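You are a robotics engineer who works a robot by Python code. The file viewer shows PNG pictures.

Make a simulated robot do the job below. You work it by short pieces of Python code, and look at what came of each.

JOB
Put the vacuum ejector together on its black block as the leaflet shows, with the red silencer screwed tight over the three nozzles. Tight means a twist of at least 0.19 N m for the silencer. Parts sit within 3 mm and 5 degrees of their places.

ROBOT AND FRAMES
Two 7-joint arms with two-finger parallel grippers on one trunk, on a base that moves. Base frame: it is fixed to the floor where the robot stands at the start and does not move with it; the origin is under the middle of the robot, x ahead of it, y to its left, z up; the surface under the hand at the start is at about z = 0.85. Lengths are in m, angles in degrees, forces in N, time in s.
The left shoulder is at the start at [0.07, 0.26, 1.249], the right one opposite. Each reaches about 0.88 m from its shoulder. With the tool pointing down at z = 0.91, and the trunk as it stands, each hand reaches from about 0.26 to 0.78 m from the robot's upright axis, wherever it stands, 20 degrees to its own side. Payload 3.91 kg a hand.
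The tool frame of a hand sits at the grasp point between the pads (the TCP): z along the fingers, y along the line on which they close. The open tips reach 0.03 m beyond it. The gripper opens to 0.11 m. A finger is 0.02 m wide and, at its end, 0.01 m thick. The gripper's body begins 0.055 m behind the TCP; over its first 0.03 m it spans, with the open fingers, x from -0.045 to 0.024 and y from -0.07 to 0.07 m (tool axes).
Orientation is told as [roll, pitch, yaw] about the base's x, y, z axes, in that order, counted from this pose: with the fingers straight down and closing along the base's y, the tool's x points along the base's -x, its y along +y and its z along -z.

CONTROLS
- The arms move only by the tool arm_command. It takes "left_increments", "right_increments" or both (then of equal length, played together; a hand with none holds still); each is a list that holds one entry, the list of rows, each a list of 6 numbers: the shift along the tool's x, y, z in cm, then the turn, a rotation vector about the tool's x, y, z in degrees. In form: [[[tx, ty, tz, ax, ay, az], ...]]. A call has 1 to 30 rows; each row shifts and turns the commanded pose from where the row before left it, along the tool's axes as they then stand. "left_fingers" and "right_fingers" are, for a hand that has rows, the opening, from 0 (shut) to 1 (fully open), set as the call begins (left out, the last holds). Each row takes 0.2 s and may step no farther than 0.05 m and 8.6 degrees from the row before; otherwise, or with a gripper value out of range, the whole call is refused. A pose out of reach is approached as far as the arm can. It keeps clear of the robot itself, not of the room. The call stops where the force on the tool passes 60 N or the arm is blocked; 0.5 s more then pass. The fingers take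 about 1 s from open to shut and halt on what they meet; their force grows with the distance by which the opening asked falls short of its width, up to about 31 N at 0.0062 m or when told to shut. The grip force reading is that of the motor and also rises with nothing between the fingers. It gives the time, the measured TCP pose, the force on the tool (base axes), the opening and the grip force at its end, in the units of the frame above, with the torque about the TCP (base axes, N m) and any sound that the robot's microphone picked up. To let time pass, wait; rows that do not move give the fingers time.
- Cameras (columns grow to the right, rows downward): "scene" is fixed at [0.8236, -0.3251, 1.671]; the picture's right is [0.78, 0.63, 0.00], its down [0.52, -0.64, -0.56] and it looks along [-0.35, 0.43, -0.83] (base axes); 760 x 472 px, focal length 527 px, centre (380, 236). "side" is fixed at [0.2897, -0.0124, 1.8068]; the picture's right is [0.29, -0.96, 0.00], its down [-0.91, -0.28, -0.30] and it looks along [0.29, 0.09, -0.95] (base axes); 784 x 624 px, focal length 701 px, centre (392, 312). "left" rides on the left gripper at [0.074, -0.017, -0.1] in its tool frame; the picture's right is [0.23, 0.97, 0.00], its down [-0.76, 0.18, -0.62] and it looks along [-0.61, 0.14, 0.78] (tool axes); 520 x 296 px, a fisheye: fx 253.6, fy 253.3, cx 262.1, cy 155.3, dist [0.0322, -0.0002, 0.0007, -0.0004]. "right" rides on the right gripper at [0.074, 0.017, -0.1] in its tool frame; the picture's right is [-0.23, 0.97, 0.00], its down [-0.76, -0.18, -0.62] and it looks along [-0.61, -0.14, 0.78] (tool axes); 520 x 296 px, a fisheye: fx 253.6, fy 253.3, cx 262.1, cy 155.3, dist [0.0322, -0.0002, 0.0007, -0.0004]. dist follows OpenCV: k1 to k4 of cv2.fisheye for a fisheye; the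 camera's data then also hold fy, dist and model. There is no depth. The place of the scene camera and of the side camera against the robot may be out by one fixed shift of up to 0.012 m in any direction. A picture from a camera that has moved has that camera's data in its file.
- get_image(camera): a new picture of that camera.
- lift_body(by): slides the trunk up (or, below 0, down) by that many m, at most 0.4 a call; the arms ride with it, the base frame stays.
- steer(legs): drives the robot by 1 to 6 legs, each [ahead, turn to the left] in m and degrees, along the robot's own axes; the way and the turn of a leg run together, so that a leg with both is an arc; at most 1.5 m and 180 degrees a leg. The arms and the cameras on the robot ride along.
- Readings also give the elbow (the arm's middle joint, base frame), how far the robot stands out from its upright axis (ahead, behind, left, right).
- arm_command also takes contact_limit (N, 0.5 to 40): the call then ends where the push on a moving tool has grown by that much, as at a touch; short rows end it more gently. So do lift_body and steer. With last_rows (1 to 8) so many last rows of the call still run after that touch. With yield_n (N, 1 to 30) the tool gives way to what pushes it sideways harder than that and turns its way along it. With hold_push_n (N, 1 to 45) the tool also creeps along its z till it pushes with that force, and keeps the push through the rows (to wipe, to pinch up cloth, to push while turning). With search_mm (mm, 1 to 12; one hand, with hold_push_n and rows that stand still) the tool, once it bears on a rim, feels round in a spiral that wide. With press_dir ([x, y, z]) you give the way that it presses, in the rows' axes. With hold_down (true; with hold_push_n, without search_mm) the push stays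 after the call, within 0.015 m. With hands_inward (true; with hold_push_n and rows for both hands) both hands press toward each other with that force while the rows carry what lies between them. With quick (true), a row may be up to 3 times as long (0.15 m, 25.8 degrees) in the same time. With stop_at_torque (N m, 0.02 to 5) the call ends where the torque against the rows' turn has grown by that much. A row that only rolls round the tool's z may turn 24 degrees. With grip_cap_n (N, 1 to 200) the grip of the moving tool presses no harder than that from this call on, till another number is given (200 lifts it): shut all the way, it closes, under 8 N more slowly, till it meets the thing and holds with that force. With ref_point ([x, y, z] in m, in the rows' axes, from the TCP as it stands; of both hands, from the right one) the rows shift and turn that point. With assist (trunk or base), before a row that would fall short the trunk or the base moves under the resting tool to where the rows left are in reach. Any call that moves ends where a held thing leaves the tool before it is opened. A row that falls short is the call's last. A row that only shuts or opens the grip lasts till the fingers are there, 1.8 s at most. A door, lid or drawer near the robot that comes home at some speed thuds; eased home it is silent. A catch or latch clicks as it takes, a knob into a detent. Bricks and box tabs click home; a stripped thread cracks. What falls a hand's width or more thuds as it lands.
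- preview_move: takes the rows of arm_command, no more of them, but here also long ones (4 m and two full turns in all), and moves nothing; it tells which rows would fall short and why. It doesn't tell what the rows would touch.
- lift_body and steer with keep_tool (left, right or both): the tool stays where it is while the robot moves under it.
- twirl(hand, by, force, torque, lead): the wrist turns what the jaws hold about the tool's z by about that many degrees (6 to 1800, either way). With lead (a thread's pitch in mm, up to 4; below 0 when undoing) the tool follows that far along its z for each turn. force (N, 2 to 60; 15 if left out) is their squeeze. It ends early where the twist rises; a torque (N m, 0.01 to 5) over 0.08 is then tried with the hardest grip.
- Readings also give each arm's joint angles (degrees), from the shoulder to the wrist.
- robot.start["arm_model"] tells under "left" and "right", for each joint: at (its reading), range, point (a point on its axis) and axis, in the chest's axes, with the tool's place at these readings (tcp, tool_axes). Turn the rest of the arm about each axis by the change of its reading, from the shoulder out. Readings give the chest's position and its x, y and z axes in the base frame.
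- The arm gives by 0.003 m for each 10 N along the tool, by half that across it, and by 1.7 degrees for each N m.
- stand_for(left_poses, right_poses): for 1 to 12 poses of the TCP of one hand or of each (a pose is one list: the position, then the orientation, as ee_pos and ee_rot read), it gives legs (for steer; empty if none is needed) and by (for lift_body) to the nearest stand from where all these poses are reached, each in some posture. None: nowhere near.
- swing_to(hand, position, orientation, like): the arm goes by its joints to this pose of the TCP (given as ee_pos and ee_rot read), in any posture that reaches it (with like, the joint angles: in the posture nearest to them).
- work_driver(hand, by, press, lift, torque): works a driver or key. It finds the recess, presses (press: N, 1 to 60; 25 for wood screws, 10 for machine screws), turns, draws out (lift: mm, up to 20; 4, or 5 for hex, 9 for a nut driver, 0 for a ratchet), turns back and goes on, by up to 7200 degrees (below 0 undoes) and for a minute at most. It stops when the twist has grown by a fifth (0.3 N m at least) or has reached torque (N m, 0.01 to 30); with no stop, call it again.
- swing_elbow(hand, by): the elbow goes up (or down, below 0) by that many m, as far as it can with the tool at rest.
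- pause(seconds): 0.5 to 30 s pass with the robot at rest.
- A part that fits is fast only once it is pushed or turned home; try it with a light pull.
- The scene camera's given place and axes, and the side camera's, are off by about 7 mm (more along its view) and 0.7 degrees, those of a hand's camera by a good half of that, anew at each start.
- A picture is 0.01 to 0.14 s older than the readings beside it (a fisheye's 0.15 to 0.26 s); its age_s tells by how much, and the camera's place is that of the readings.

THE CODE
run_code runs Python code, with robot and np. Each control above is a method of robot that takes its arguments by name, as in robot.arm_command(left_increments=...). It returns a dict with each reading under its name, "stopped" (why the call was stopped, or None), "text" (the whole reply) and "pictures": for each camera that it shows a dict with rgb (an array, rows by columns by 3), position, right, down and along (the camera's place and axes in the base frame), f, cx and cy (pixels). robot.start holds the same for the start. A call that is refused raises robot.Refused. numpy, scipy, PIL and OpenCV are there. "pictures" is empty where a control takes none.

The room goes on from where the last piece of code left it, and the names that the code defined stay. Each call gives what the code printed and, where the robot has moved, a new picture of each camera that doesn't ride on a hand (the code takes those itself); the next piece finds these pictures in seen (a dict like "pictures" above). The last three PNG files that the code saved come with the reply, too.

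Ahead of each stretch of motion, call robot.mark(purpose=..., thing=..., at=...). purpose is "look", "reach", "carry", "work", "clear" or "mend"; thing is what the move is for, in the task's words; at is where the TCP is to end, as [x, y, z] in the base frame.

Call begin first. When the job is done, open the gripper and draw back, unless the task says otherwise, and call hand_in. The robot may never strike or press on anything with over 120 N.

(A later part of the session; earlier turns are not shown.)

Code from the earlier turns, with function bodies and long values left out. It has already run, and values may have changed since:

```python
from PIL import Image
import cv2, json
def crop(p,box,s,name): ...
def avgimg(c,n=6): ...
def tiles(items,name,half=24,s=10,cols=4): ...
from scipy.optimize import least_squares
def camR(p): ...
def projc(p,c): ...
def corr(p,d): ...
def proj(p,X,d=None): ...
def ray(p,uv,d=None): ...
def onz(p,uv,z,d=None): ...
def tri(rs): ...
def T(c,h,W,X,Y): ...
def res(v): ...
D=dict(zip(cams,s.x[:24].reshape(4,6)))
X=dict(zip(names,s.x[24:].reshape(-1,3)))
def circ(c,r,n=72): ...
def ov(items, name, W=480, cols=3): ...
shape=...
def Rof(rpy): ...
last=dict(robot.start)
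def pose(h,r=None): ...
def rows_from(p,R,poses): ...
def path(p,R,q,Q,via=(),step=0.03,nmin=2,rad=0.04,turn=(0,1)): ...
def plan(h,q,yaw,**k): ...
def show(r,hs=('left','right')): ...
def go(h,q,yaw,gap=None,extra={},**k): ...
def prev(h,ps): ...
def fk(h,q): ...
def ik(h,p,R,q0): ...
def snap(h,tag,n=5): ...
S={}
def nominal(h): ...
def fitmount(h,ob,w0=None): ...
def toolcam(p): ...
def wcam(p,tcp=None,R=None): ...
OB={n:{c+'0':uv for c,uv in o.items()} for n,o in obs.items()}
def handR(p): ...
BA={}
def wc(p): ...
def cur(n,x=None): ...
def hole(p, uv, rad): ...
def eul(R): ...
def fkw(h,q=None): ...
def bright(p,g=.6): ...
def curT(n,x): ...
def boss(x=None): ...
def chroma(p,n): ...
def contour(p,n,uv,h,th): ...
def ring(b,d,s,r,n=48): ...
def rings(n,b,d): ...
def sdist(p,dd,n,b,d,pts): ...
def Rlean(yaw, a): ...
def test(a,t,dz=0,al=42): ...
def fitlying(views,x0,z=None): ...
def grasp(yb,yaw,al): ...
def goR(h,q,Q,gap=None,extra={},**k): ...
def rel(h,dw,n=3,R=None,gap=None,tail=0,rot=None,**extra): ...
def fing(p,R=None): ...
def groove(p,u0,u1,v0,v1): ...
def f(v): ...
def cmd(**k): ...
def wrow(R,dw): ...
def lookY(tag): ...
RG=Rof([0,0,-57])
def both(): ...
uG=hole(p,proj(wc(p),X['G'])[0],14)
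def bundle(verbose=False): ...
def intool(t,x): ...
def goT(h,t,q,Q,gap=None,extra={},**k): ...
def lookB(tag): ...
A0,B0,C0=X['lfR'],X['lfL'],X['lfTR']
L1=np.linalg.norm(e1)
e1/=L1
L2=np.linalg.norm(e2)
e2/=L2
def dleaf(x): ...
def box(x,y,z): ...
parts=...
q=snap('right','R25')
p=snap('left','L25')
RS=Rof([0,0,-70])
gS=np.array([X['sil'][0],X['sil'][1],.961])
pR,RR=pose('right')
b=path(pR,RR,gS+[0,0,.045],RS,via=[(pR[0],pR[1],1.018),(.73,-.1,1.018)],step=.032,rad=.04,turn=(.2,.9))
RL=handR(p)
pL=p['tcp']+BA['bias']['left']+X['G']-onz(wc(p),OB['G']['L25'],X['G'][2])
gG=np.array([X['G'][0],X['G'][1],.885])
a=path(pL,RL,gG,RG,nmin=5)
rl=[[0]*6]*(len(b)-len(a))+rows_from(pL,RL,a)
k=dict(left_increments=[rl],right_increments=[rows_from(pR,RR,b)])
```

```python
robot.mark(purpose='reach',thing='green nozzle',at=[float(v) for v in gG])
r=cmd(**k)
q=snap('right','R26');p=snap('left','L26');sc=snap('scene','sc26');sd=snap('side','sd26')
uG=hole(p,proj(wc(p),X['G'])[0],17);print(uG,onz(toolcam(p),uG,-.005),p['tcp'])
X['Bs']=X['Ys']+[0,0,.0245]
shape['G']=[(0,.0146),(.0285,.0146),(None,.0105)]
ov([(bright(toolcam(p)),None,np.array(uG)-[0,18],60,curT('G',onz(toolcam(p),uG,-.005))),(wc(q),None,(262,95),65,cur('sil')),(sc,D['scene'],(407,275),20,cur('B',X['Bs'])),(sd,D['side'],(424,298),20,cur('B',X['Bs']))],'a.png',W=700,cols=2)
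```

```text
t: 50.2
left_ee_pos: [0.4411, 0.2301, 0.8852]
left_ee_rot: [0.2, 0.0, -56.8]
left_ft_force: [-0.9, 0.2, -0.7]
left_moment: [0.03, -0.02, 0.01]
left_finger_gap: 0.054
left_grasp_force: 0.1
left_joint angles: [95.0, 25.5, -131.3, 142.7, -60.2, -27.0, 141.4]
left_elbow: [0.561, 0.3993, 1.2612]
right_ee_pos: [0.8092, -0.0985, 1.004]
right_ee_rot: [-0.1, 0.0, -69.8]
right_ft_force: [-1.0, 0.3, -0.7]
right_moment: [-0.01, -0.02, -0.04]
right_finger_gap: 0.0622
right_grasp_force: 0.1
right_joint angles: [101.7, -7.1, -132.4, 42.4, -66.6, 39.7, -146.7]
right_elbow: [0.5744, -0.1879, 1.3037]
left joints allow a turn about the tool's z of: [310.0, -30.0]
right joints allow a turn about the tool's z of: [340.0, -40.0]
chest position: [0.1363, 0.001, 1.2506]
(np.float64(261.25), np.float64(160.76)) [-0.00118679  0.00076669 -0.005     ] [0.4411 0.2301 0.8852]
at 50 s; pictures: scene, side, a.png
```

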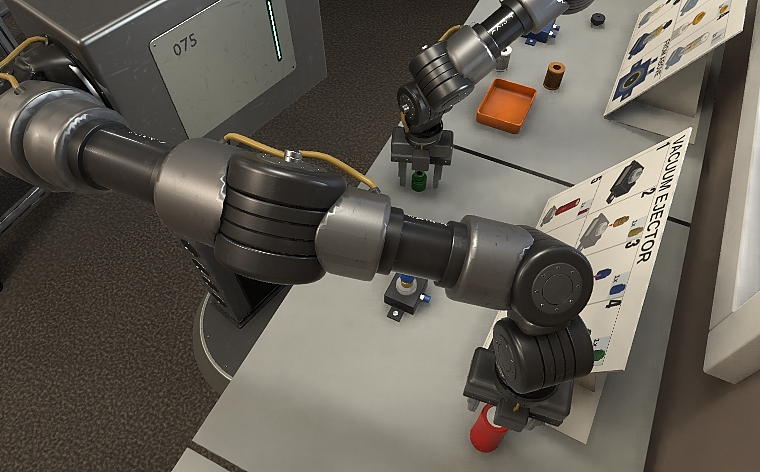

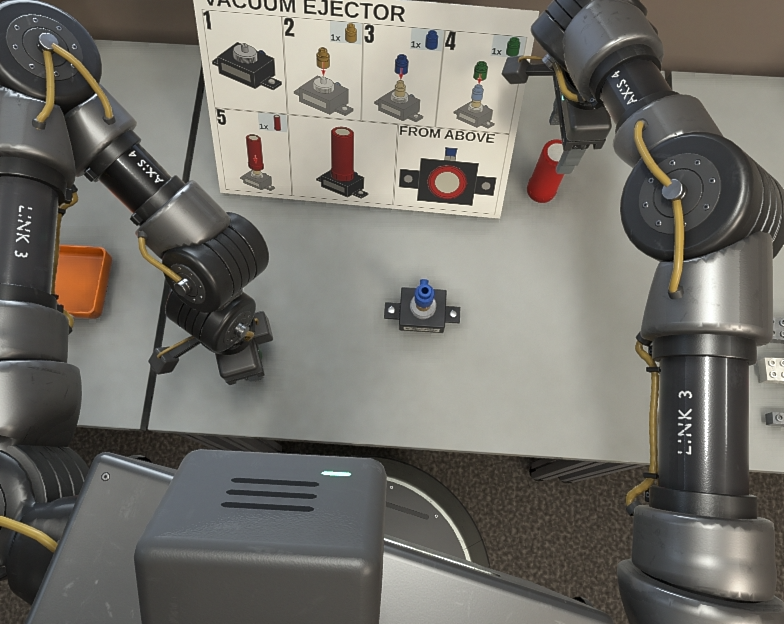

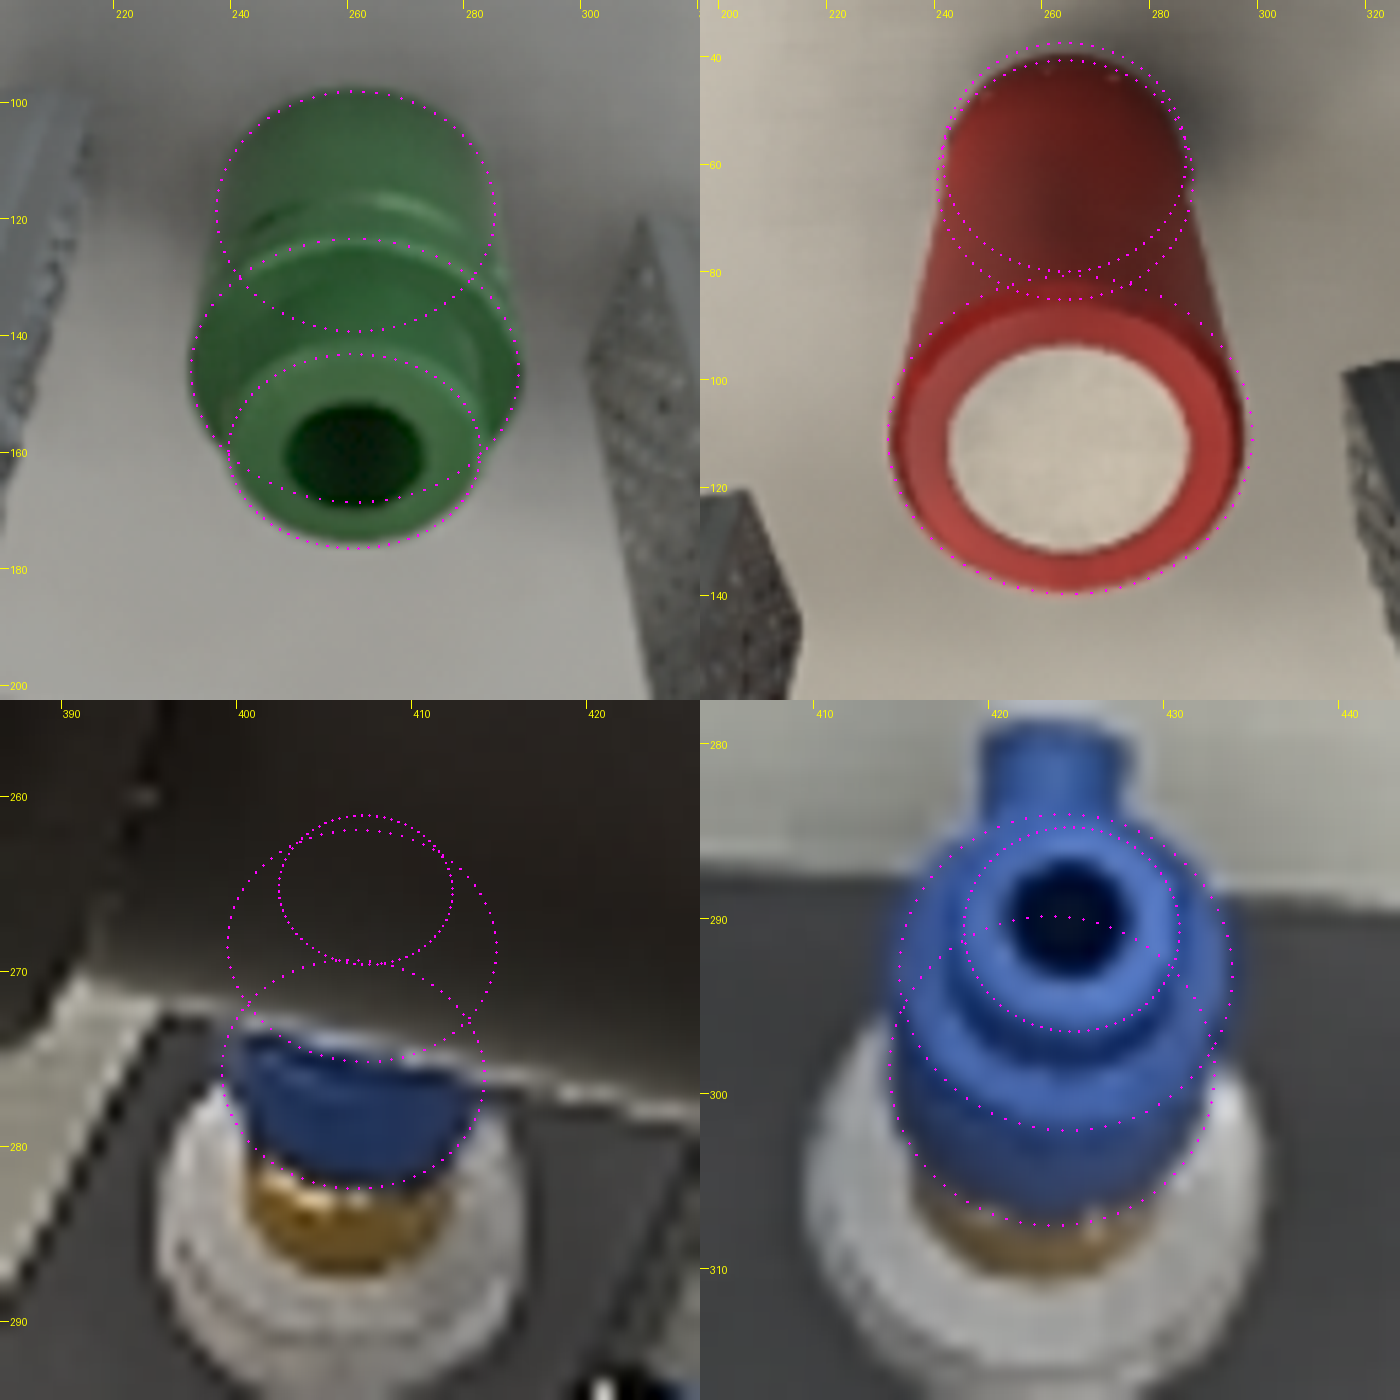

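```python
sd=S['sd26'];uBs=hole(sd,(424.6,290),5.5);X['Bs']=onz(sd,uBs,.9487,D['side']);print(X['Bs'])
r=cmd(left_increments=[[[-.06,.05,0,0,0,0],[0]*6]],left_fingers=0)
p=snap('left','L27');uG=hole(p,uG,15);print(uG)
assert .026<last['left_finger_gap']<.031
tg=X['Bs']+[0,0,.0343+.03]
p0,R=pose('left');ps=path(p0,R,tg,RG,via=[p0+[.006,-.01,.025],p0+[.05,-.08,.115],tg+[-.02,.03,.004]],step=.02,rad=.05)
rows=rows_from(p0,R,ps);t=robot.preview_move(left_increments=[rows])['text'];print(len(rows),t)
if t.startswith('every'):
    robot.mark(purpose='carry',thing='green nozzle',at=[float(v) for v in X['Bs']+[0,0,.0243]])
    r=cmd(left_increments=[rows])
    p=snap('left','L28');sc=snap('scene','sc28');uG2=hole(p,uG,15);print(uG2,proj(wc(p),X['Bs']))
    gt=p['tcp']+BA['bias']['left']+handR(p)@onz(toolcam(p),uG2,-.005)
    ov([(bright(wc(p)),None,(262,110),70,cur('B',X['Bs'])+boss()[:2]+cur('G',gt))],'a.png',W=1120)
```

```text
[0.57156634 0.01969338 0.9487    ]
t: 51.2
left_ee_pos: [0.4409, 0.2297, 0.8861]
left_ee_rot: [0.1, 0.0, -56.8]
left_ft_force: [-0.4, 0.1, 0.7]
left_moment: [-0.02, 0.01, 0.05]
left_finger_gap: 0.029
left_grasp_force: 31.3
left_joint angles: [95.2, 25.6, -131.2, 142.7, -60.2, -26.6, 141.3]
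left_elbow: [0.5581, 0.4018, 1.2608]
left joints allow a turn about the tool's z of: [310.0, -30.0]
chest position: [0.1366, 0.001, 1.2505]
(np.float64(260.96), np.float64(157.82))
21 every row is in reach
t: 55.8
left_ee_pos: [0.572, 0.0196, 1.0116]
left_ee_rot: [0.0, 0.2, -57.4]
left_ft_force: [0.2, -0.6, -0.7]
left_moment: [0.02, -0.03, -0.02]
left_finger_gap: 0.029
left_grasp_force: 31.1
left_joint angles: [114.8, -0.9, -117.9, 109.8, -55.7, 14.6, 141.5]
left_elbow: [0.5562, 0.2259, 1.3971]
left joints allow a turn about the tool's z of: [320.0, -30.0]
chest position: [0.1369, 0.0006, 1.2505]
(np.float64(260.96), np.float64(157.6)) [[259.77948217  97.62006132]]
at 56 s; pictures: scene, side, a.png
```

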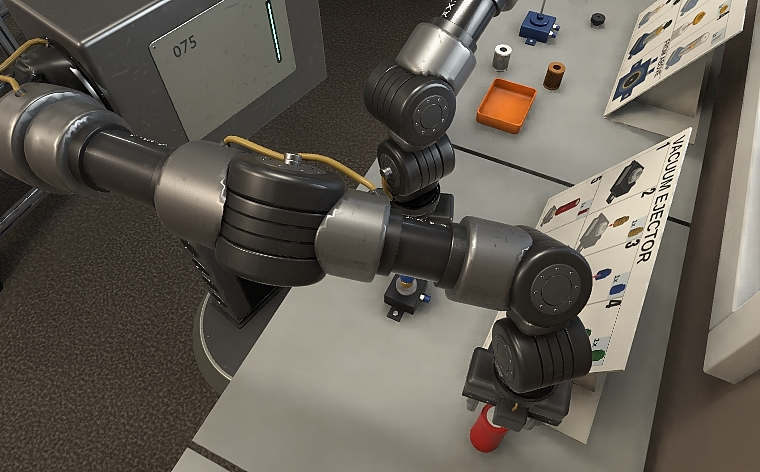

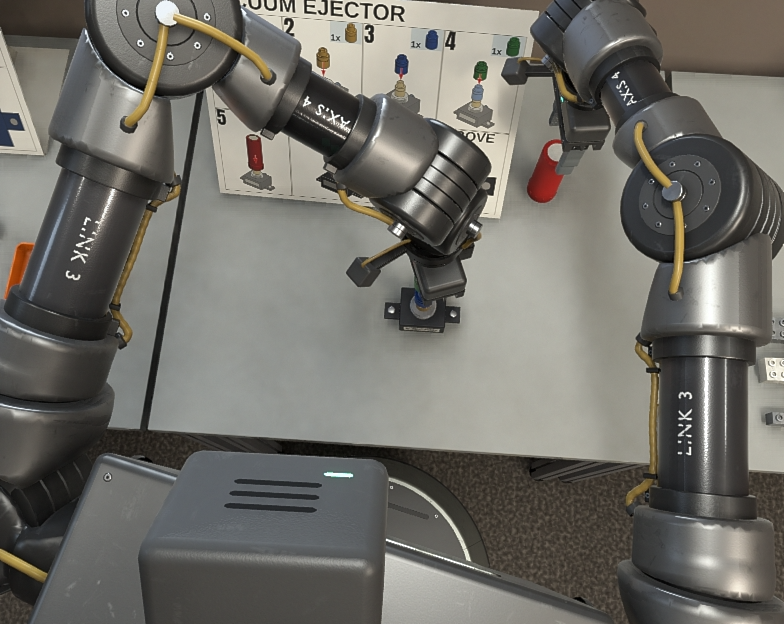

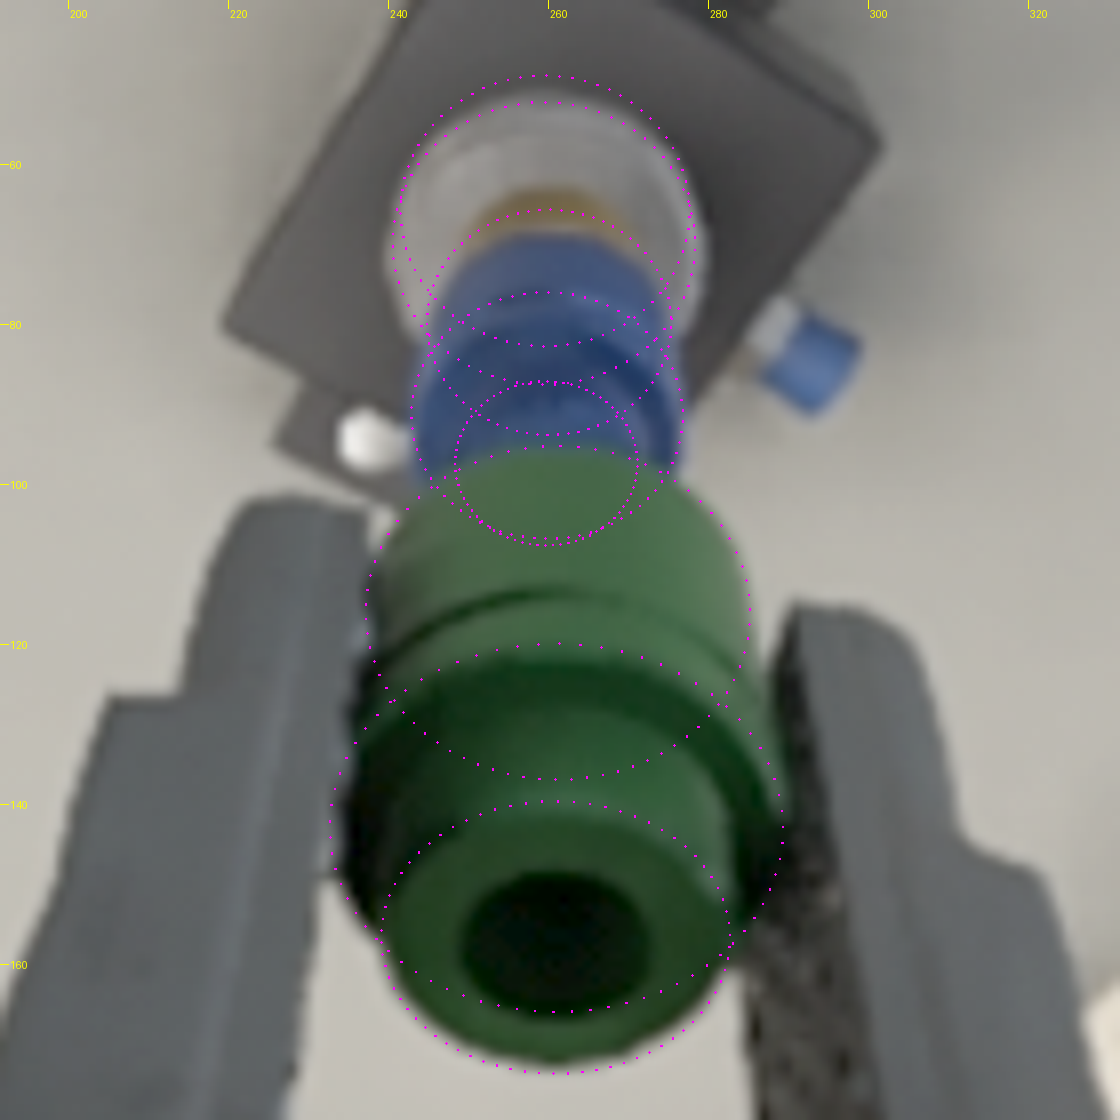

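```python
p=S['L28'];w=wc(p);HR=handR(p)
for n,uv in [('cFL',(302.3,57.7)),('cNR',(218.6,80.2)),('sR',(237.5,94.2))]:
    print(n,((onz(w,uv,X[n][2])-X[n])@HR*1000).round(2))
e=X['Bs']-[0,0,.0345]+(HR[:,0]*.974-HR[:,1]*.22)*.0125
print('blue base',((onz(w,(260,68.3),e[2])-e)@HR*1000).round(2))
gT=onz(toolcam(p),uG2,-.0044)+[0,0,.0393];gb=p['tcp']+BA['bias']['left']+HR@gT;print(gT,((X['Bs']-gb)@HR*1000).round(2),eul(HR))
a=p['rgb'][62:108,236:284].astype(float);a=np.clip(a*3,0,255).astype(np.uint8)
q=dict(w);q['rgb']=np.clip(p['rgb'].astype(float)*3.5,0,255).astype(np.uint8)
ov([(q,None,(260,85),26,cur('B',X['Bs']+HR@[-.0021,.0006,0]))],'a.png',W=900)
```

```text
cFL [-2.44  0.68 -0.01]
cNR [-2.15  0.5  -0.01]
sR [-1.73 -0.35 -0.  ]
blue base [-2.32  0.36 -0.01]
[0.00023344 0.00028997 0.0349    ] [-0.19 -1.11 27.73] [-2.000e-02  1.400e-01 -5.734e+01]
at 56 s; pictures: a.png
```

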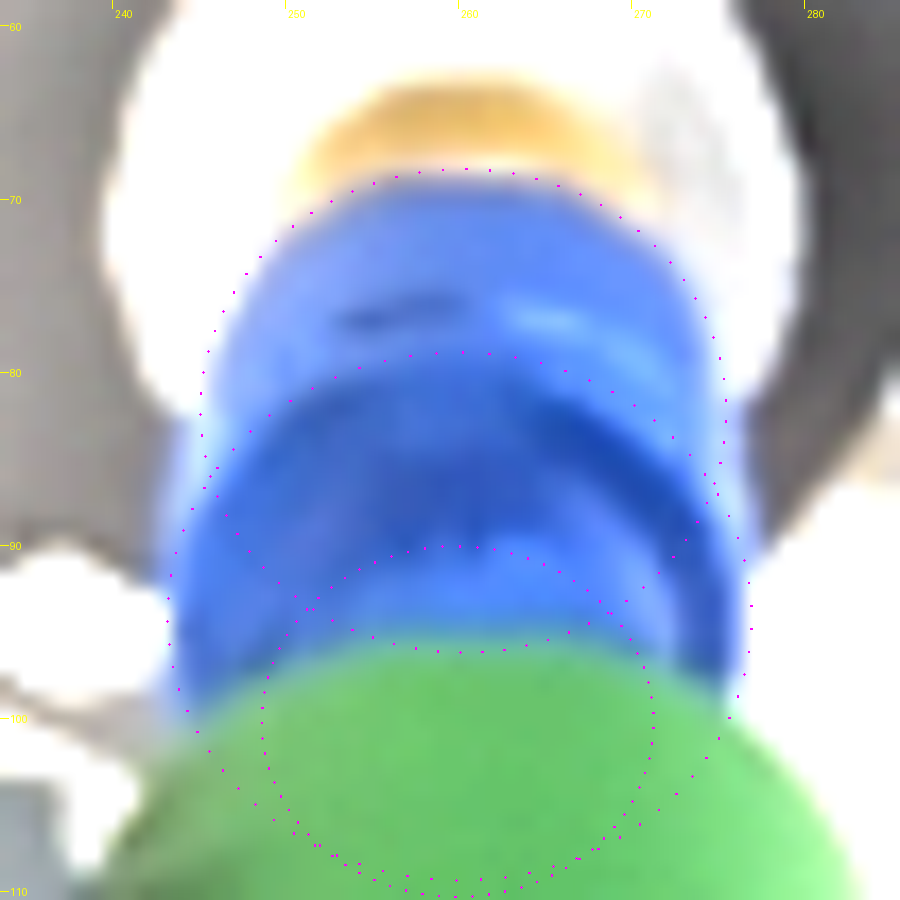

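```python
rows=[[-.09,-.03,.45,0,0,0],[-.08,-.03,.5,0,0,0],[-.05,-.015,.5,0,0,0],[0,0,.5,0,0,0],[0,0,.35,0,0,0]]+[[0,0,.2,0,0,0]]*9
r=cmd(left_increments=[rows],contact_limit=5)
def lookG(tag):
    p=snap('left','L'+tag);u=hole(p,uG2,15);HR=handR(p);gb=p['tcp']+BA['bias']['left']+HR@gT;print('bore',u,'blue top in tool from base',((X['Bs']-gb)@HR*1000).round(1))
    up=HR.T@[0,0,1.];h=gb[2]-X['Bs'][2]
    ideal=[ring(gT,up,-h+s,r,72) for s,r in[(-.0345,.0125),(-.0565,.0102),(-.0685,.0177)]]
    ov([(bright(toolcam(p)),None,(262,118),62,ideal+curT('G',gT-[0,0,.0393]))],'a.png',W=1116)
lookG('29')
```

```text
t: 59.2
left_ee_pos: [0.5722, 0.0175, 0.9758]
left_ee_rot: [0.0, 0.1, -57.4]
left_ft_force: [-0.7, -0.2, -0.3]
left_moment: [-0.01, 0.02, -0.04]
left_finger_gap: 0.029
left_grasp_force: 31.0
left_joint angles: [110.3, -2.0, -119.8, 108.2, -55.3, 10.5, 140.7]
left_elbow: [0.5645, 0.2211, 1.3672]
left joints allow a turn about the tool's z of: [320.0, -30.0]
chest position: [0.1364, 0.001, 1.2504]
stopped in row 14 (left hand): the force on the tool changed by as much as was asked; the commanded pose now lies on the row's line, as far along as the tool got
bore (np.float64(260.7), np.float64(157.44)) blue top in tool from base [ 1.8 -0.2 -8.1]
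at 59 s; pictures: scene, side, a.png
```

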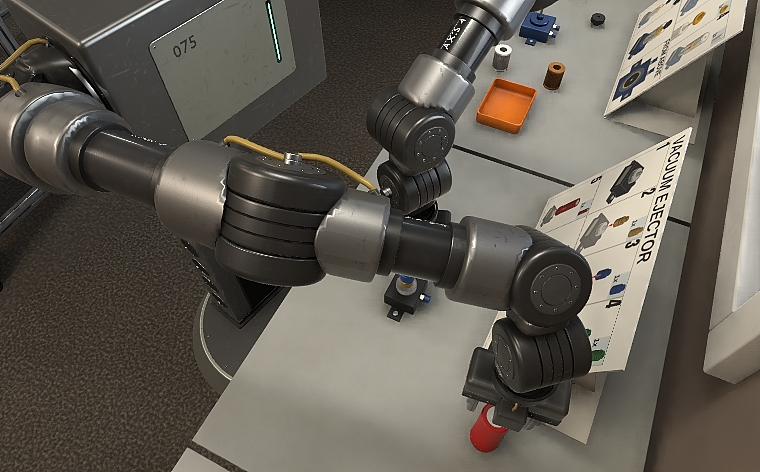

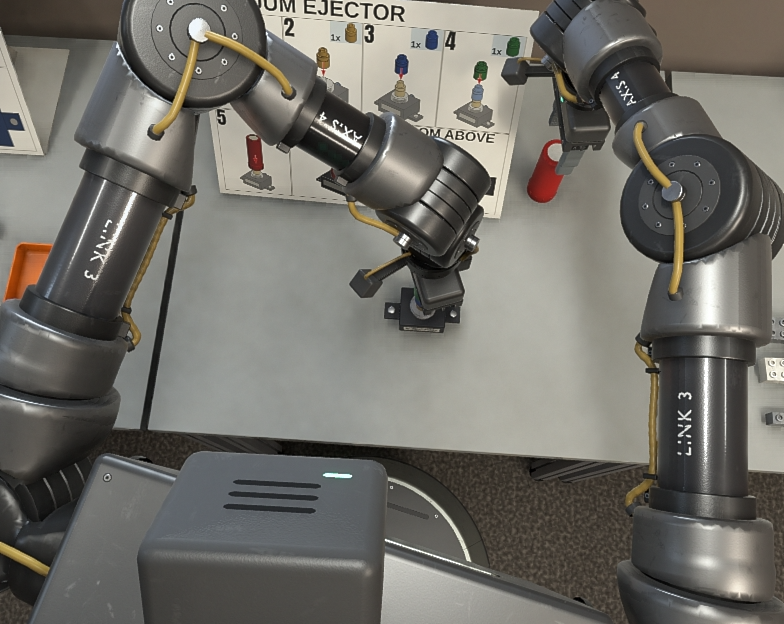

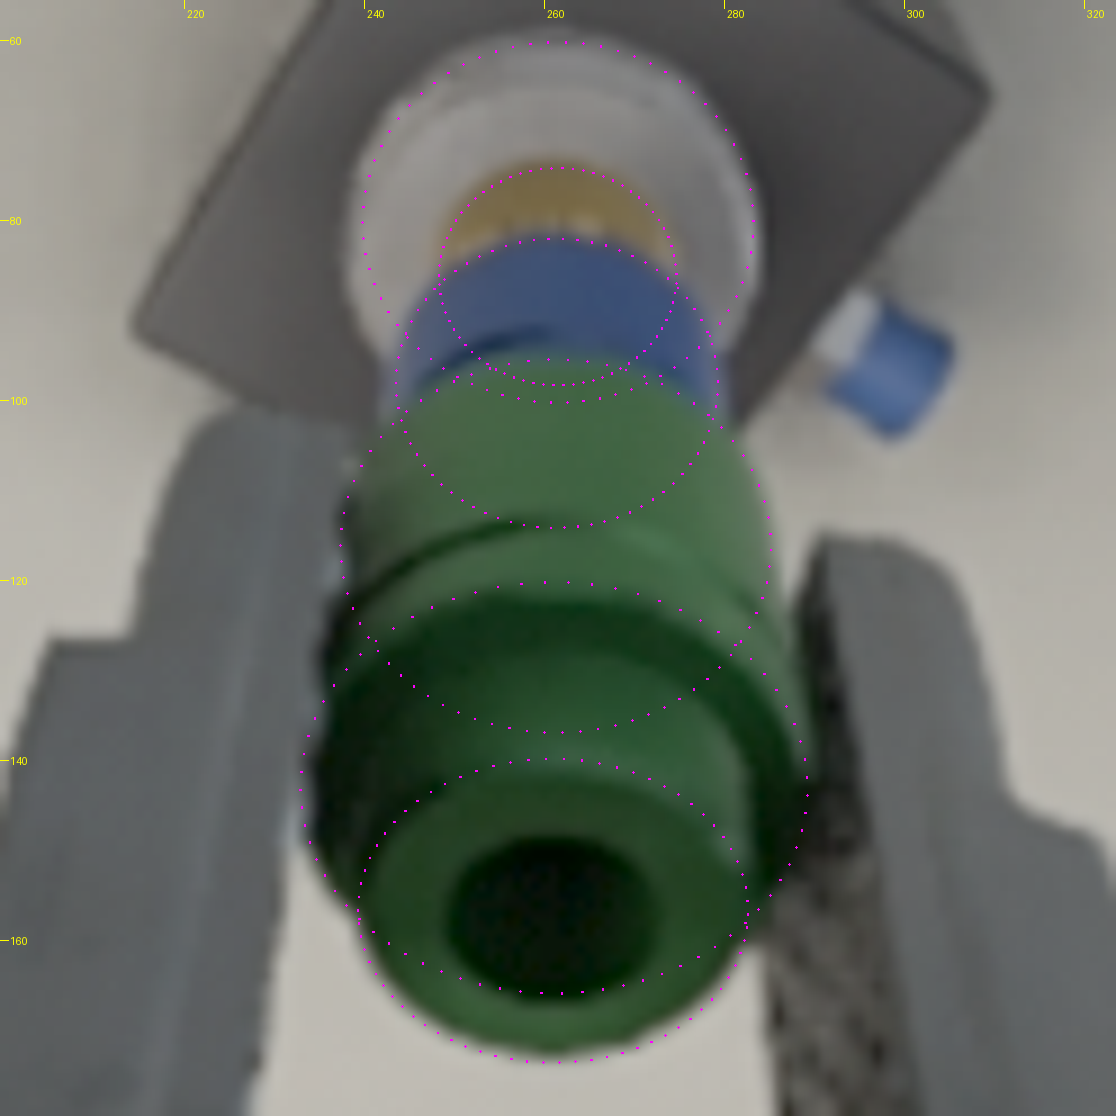

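```python
robot.mark(purpose='work',thing='green nozzle',at=[.572,.018,.975])
r=cmd(left_increments=[[[0]*6]*4],hold_push_n=14)
lookG('30')
```

```text
t: 60.1
left_ee_pos: [0.5722, 0.0172, 0.9757]
left_ee_rot: [0.1, 0.2, -57.4]
left_ft_force: [-1.6, 2.7, 12.8]
left_mean force: [-1.26, 1.96, 10.18]
left_moment: [0.12, 0.07, -0.01]
left_finger_gap: 0.029
left_grasp_force: 31.4
left_joint angles: [110.1, -2.2, -119.8, 107.9, -55.4, 10.6, 140.6]
left_elbow: [0.5651, 0.2204, 1.365]
left joints allow a turn about the tool's z of: [320.0, -30.0]
chest position: [0.1355, -0.0003, 1.2511]
bore (np.float64(260.66), np.float64(157.55)) blue top in tool from base [ 2.  -0.1 -8.2]
at 60 s; pictures: scene, side, a.png
```

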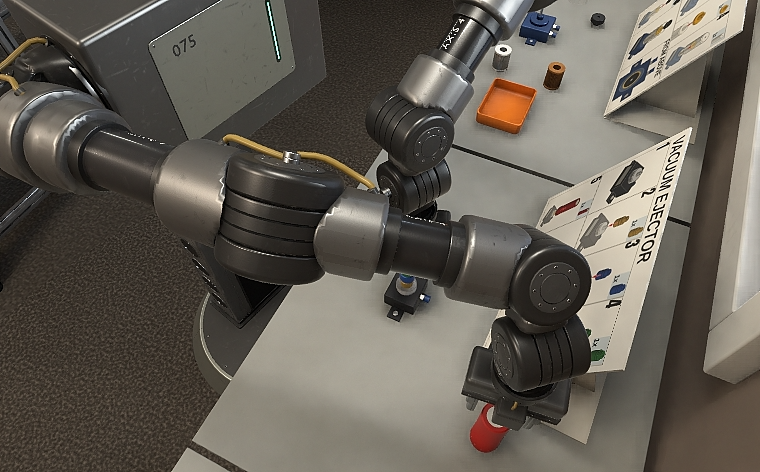

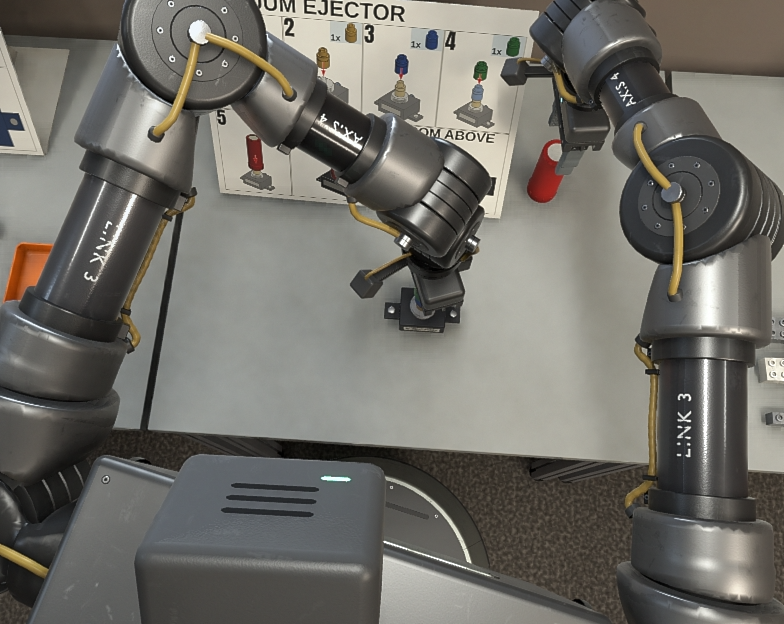

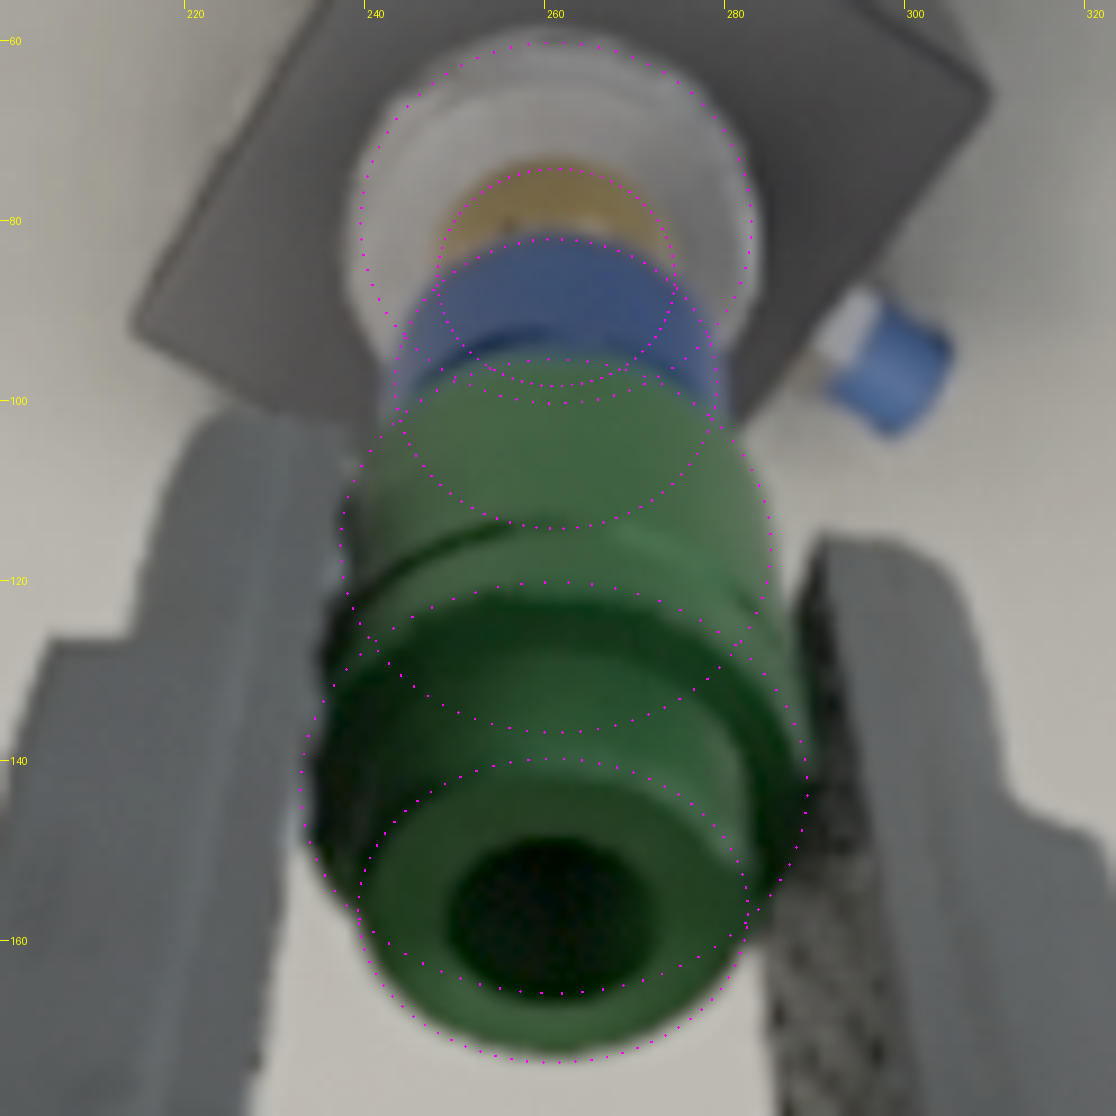

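```python
robot.mark(purpose='clear',thing='green nozzle',at=[.55,.235,1.0])
r=cmd(left_increments=[[[0,0,-.21,0,0,0]]*2])
r=cmd(left_increments=[[[0,0,-.05,0,0,0]]*2],left_fingers=.06/.11)
q=snap('right','R31');p=snap('left','L31');print(hole(p,uG2,15))
def disc(p,uv,h,z,w=None):
    # centre and radius of the white disc on the silencer's top, at height z
    w=wc(p) if w is None else w
    u,v=int(uv[0]),int(uv[1]);c=cv2.resize(p['rgb'][v-h:v+h,u-h:u+h,1].astype(float),None,fx=6,fy=6,interpolation=cv2.INTER_CUBIC)
    hi=c[6*h,6*h];lo=np.percentile(c,10);n,lab=cv2.connectedComponents((c>(hi+lo)/2+5).astype(np.uint8))
    cs,_=cv2.findContours((lab==lab[6*h,6*h]).astype(np.uint8),cv2.RETR_EXTERNAL,cv2.CHAIN_APPROX_NONE)
    k=(cs[0][::5,0,:]+.5)/6-.5+[u-h,v-h];Q=np.array([onz(w,a,z) for a in k])[:,:2]
    s=least_squares(lambda a:np.linalg.norm(Q-a[:2],axis=1)-a[2],np.r_[Q.mean(0),.014],x_scale=.001)
    return np.r_[s.x[:2],z],s.x[2],s.fun.std()
cS,rS,e=disc(q,(265,112),30,X['sil'][2]);print(cS,rS,e,X['sil'])
pR=q['tcp']+BA['bias']['right']+X['sil']-cS;RR=handR(q)
pL,RL=pose('left');Rpark=Rlean(-80,-28)
a=path(pL,RL,[.55,.235,1.0],Rpark,via=[pL+[0,0,.06],pL+[-.008,.08,.06]],step=.035,rad=.03,turn=(.25,1))
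b=path(pR,RR,gS,RS,nmin=6)
k=dict(left_increments=[rows_from(pL,RL,a)],right_increments=[[[0]*6]*(len(a)-len(b))+rows_from(pR,RR,b)])
print([t.round(3).tolist() for t,_ in a]);print(robot.preview_move(**k)['text'])
Image.fromarray(q['rgb']).resize((1300,740),Image.BICUBIC).save('b.png')
```

```text
t: 60.8
left_ee_pos: [0.5722, 0.0173, 0.9757]
left_ee_rot: [0.0, 0.1, -57.4]
left_ft_force: [0.8, -0.4, 2.3]
left_moment: [0.01, -0.01, 0.01]
left_finger_gap: 0.029
left_grasp_force: 31.2
left_joint angles: [110.2, -2.0, -119.7, 108.2, -55.4, 10.4, 140.7]
left_elbow: [0.5638, 0.2214, 1.3679]
left joints allow a turn about the tool's z of: [320.0, -30.0]
chest position: [0.1375, 0.0013, 1.2517]
t: 61.9
left_ee_pos: [0.5721, 0.0182, 0.9753]
left_ee_rot: [0.0, 0.1, -57.4]
left_ft_force: [0.0, 0.0, 0.2]
left_moment: [0.0, -0.02, 0.0]
left_finger_gap: 0.0596
left_grasp_force: 0.2
left_joint angles: [110.1, -2.0, -119.7, 108.1, -55.4, 10.4, 140.6]
left_elbow: [0.567, 0.2166, 1.365]
left joints allow a turn about the tool's z of: [320.0, -30.0]
chest position: [0.138, 0.0012, 1.2518]
(np.float64(260.97), np.float64(156.55))
[ 0.80981522 -0.09913078  0.96238948] 0.013740321010977575 0.00012749120588897235 [ 0.8105007  -0.09868706  0.96238948]
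[[0.572, 0.018, 0.988], [0.572, 0.018, 1.008], [0.571, 0.028, 1.03], [0.568, 0.057, 1.035], [0.565, 0.088, 1.034], [0.562, 0.12, 1.029], [0.559, 0.151, 1.022], [0.556, 0.179, 1.014], [0.553, 0.204, 1.008], [0.551, 0.223, 1.003], [0.55, 0.235, 1.0]]
every row is in reach
at 62 s; pictures: scene, side, b.png
```

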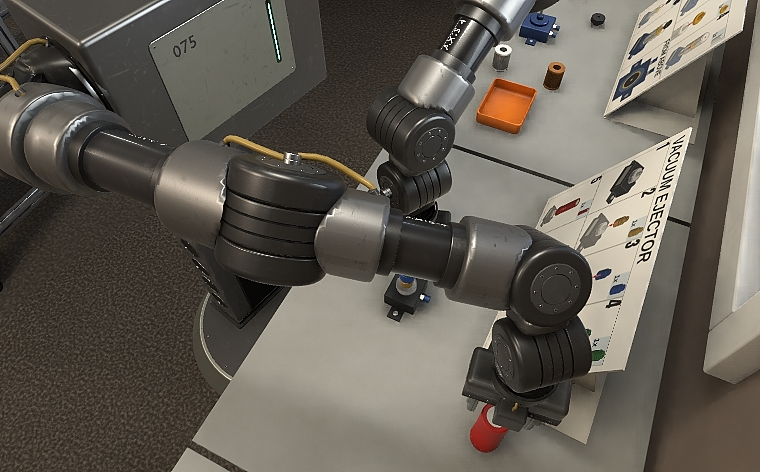

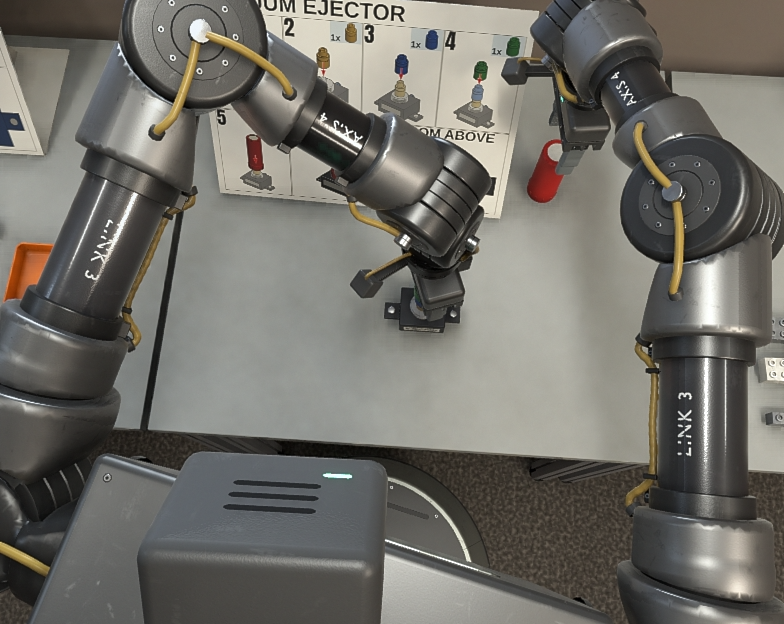

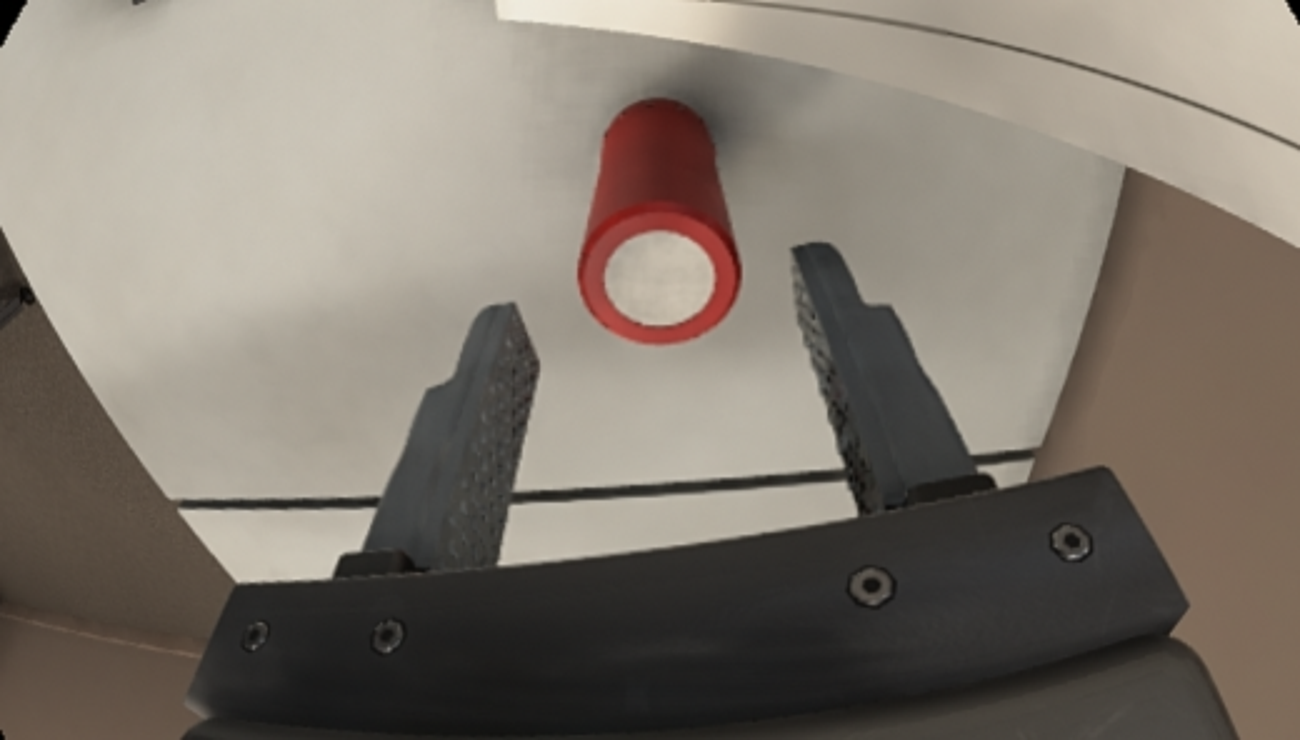

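```python
robot.mark(purpose='reach',thing='red silencer',at=[float(v) for v in gS])
r=cmd(**k)
q=snap('right','R32');p=snap('left','L32');sd=snap('side','sd32');sc=snap('scene','sc32')
uv=proj(wc(q),X['sil'])[0]
for dz in(-.001,0,.001):
    cS,rS2,e=disc(q,uv,38,X['sil'][2]+dz);print(((cS-q['tcp']-BA['bias']['right'])@handR(q)*1000).round(2),rS2,rS)
X['Gs']=X['Bs']+[0,0,.0295]
uS=hole(sd,proj(sd,X['Gs'],D['side'])[0],7);print(onz(sd,uS,X['Gs'][2],D['side']))
w=wc(p);cs=cur('G',X['Gs'])+cur('B',X['Bs'])[:2]+cur('Y',X['Ys'])[:2]+boss()[:1]
ov([(bright(w),None,proj(w,X['Ys'])[0],55,[]),(bright(w),None,proj(w,X['Ys'])[0],55,cs),(sd,D['side'],(424,292),24,cs),(wc(q),None,uv-[0,35],70,cur('sil'))],'a.png',W=720,cols=2)
```

```text
t: 64.6
left_ee_pos: [0.5498, 0.2338, 1.0003]
left_ee_rot: [-0.1, -28.1, -79.9]
left_ft_force: [-0.6, 0.8, 0.0]
left_moment: [0.03, 0.01, -0.02]
left_finger_gap: 0.0596
left_grasp_force: 0.1
left_joint angles: [109.9, 55.5, -123.4, 131.8, -42.3, 1.2, 82.3]
left_elbow: [0.4349, 0.5572, 1.3178]
right_ee_pos: [0.8096, -0.0988, 0.9604]
right_ee_rot: [0.0, 0.0, -69.9]
right_ft_force: [0.2, 0.3, 0.1]
right_moment: [-0.03, -0.02, 0.04]
right_finger_gap: 0.0622
right_grasp_force: 0.0
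right_joint angles: [97.1, -7.4, -133.2, 40.9, -63.2, 37.0, -145.5]
right_elbow: [0.5775, -0.1861, 1.2772]
left joints allow a turn about the tool's z of: [250.0, -90.0]
right joints allow a turn about the tool's z of: [340.0, -40.0]
chest position: [0.1374, 0.0006, 1.252]
[-1.57  0.45 -0.84] 0.013577403063527827 0.013740321010977575
[-0.78  0.62 -1.84] 0.013435186909893178 0.013740321010977575
[ 0.02  0.78 -2.84] 0.01329297075625868 0.013740321010977575
[0.57203809 0.01907683 0.9782    ]
at 65 s; pictures: scene, side, a.png
```

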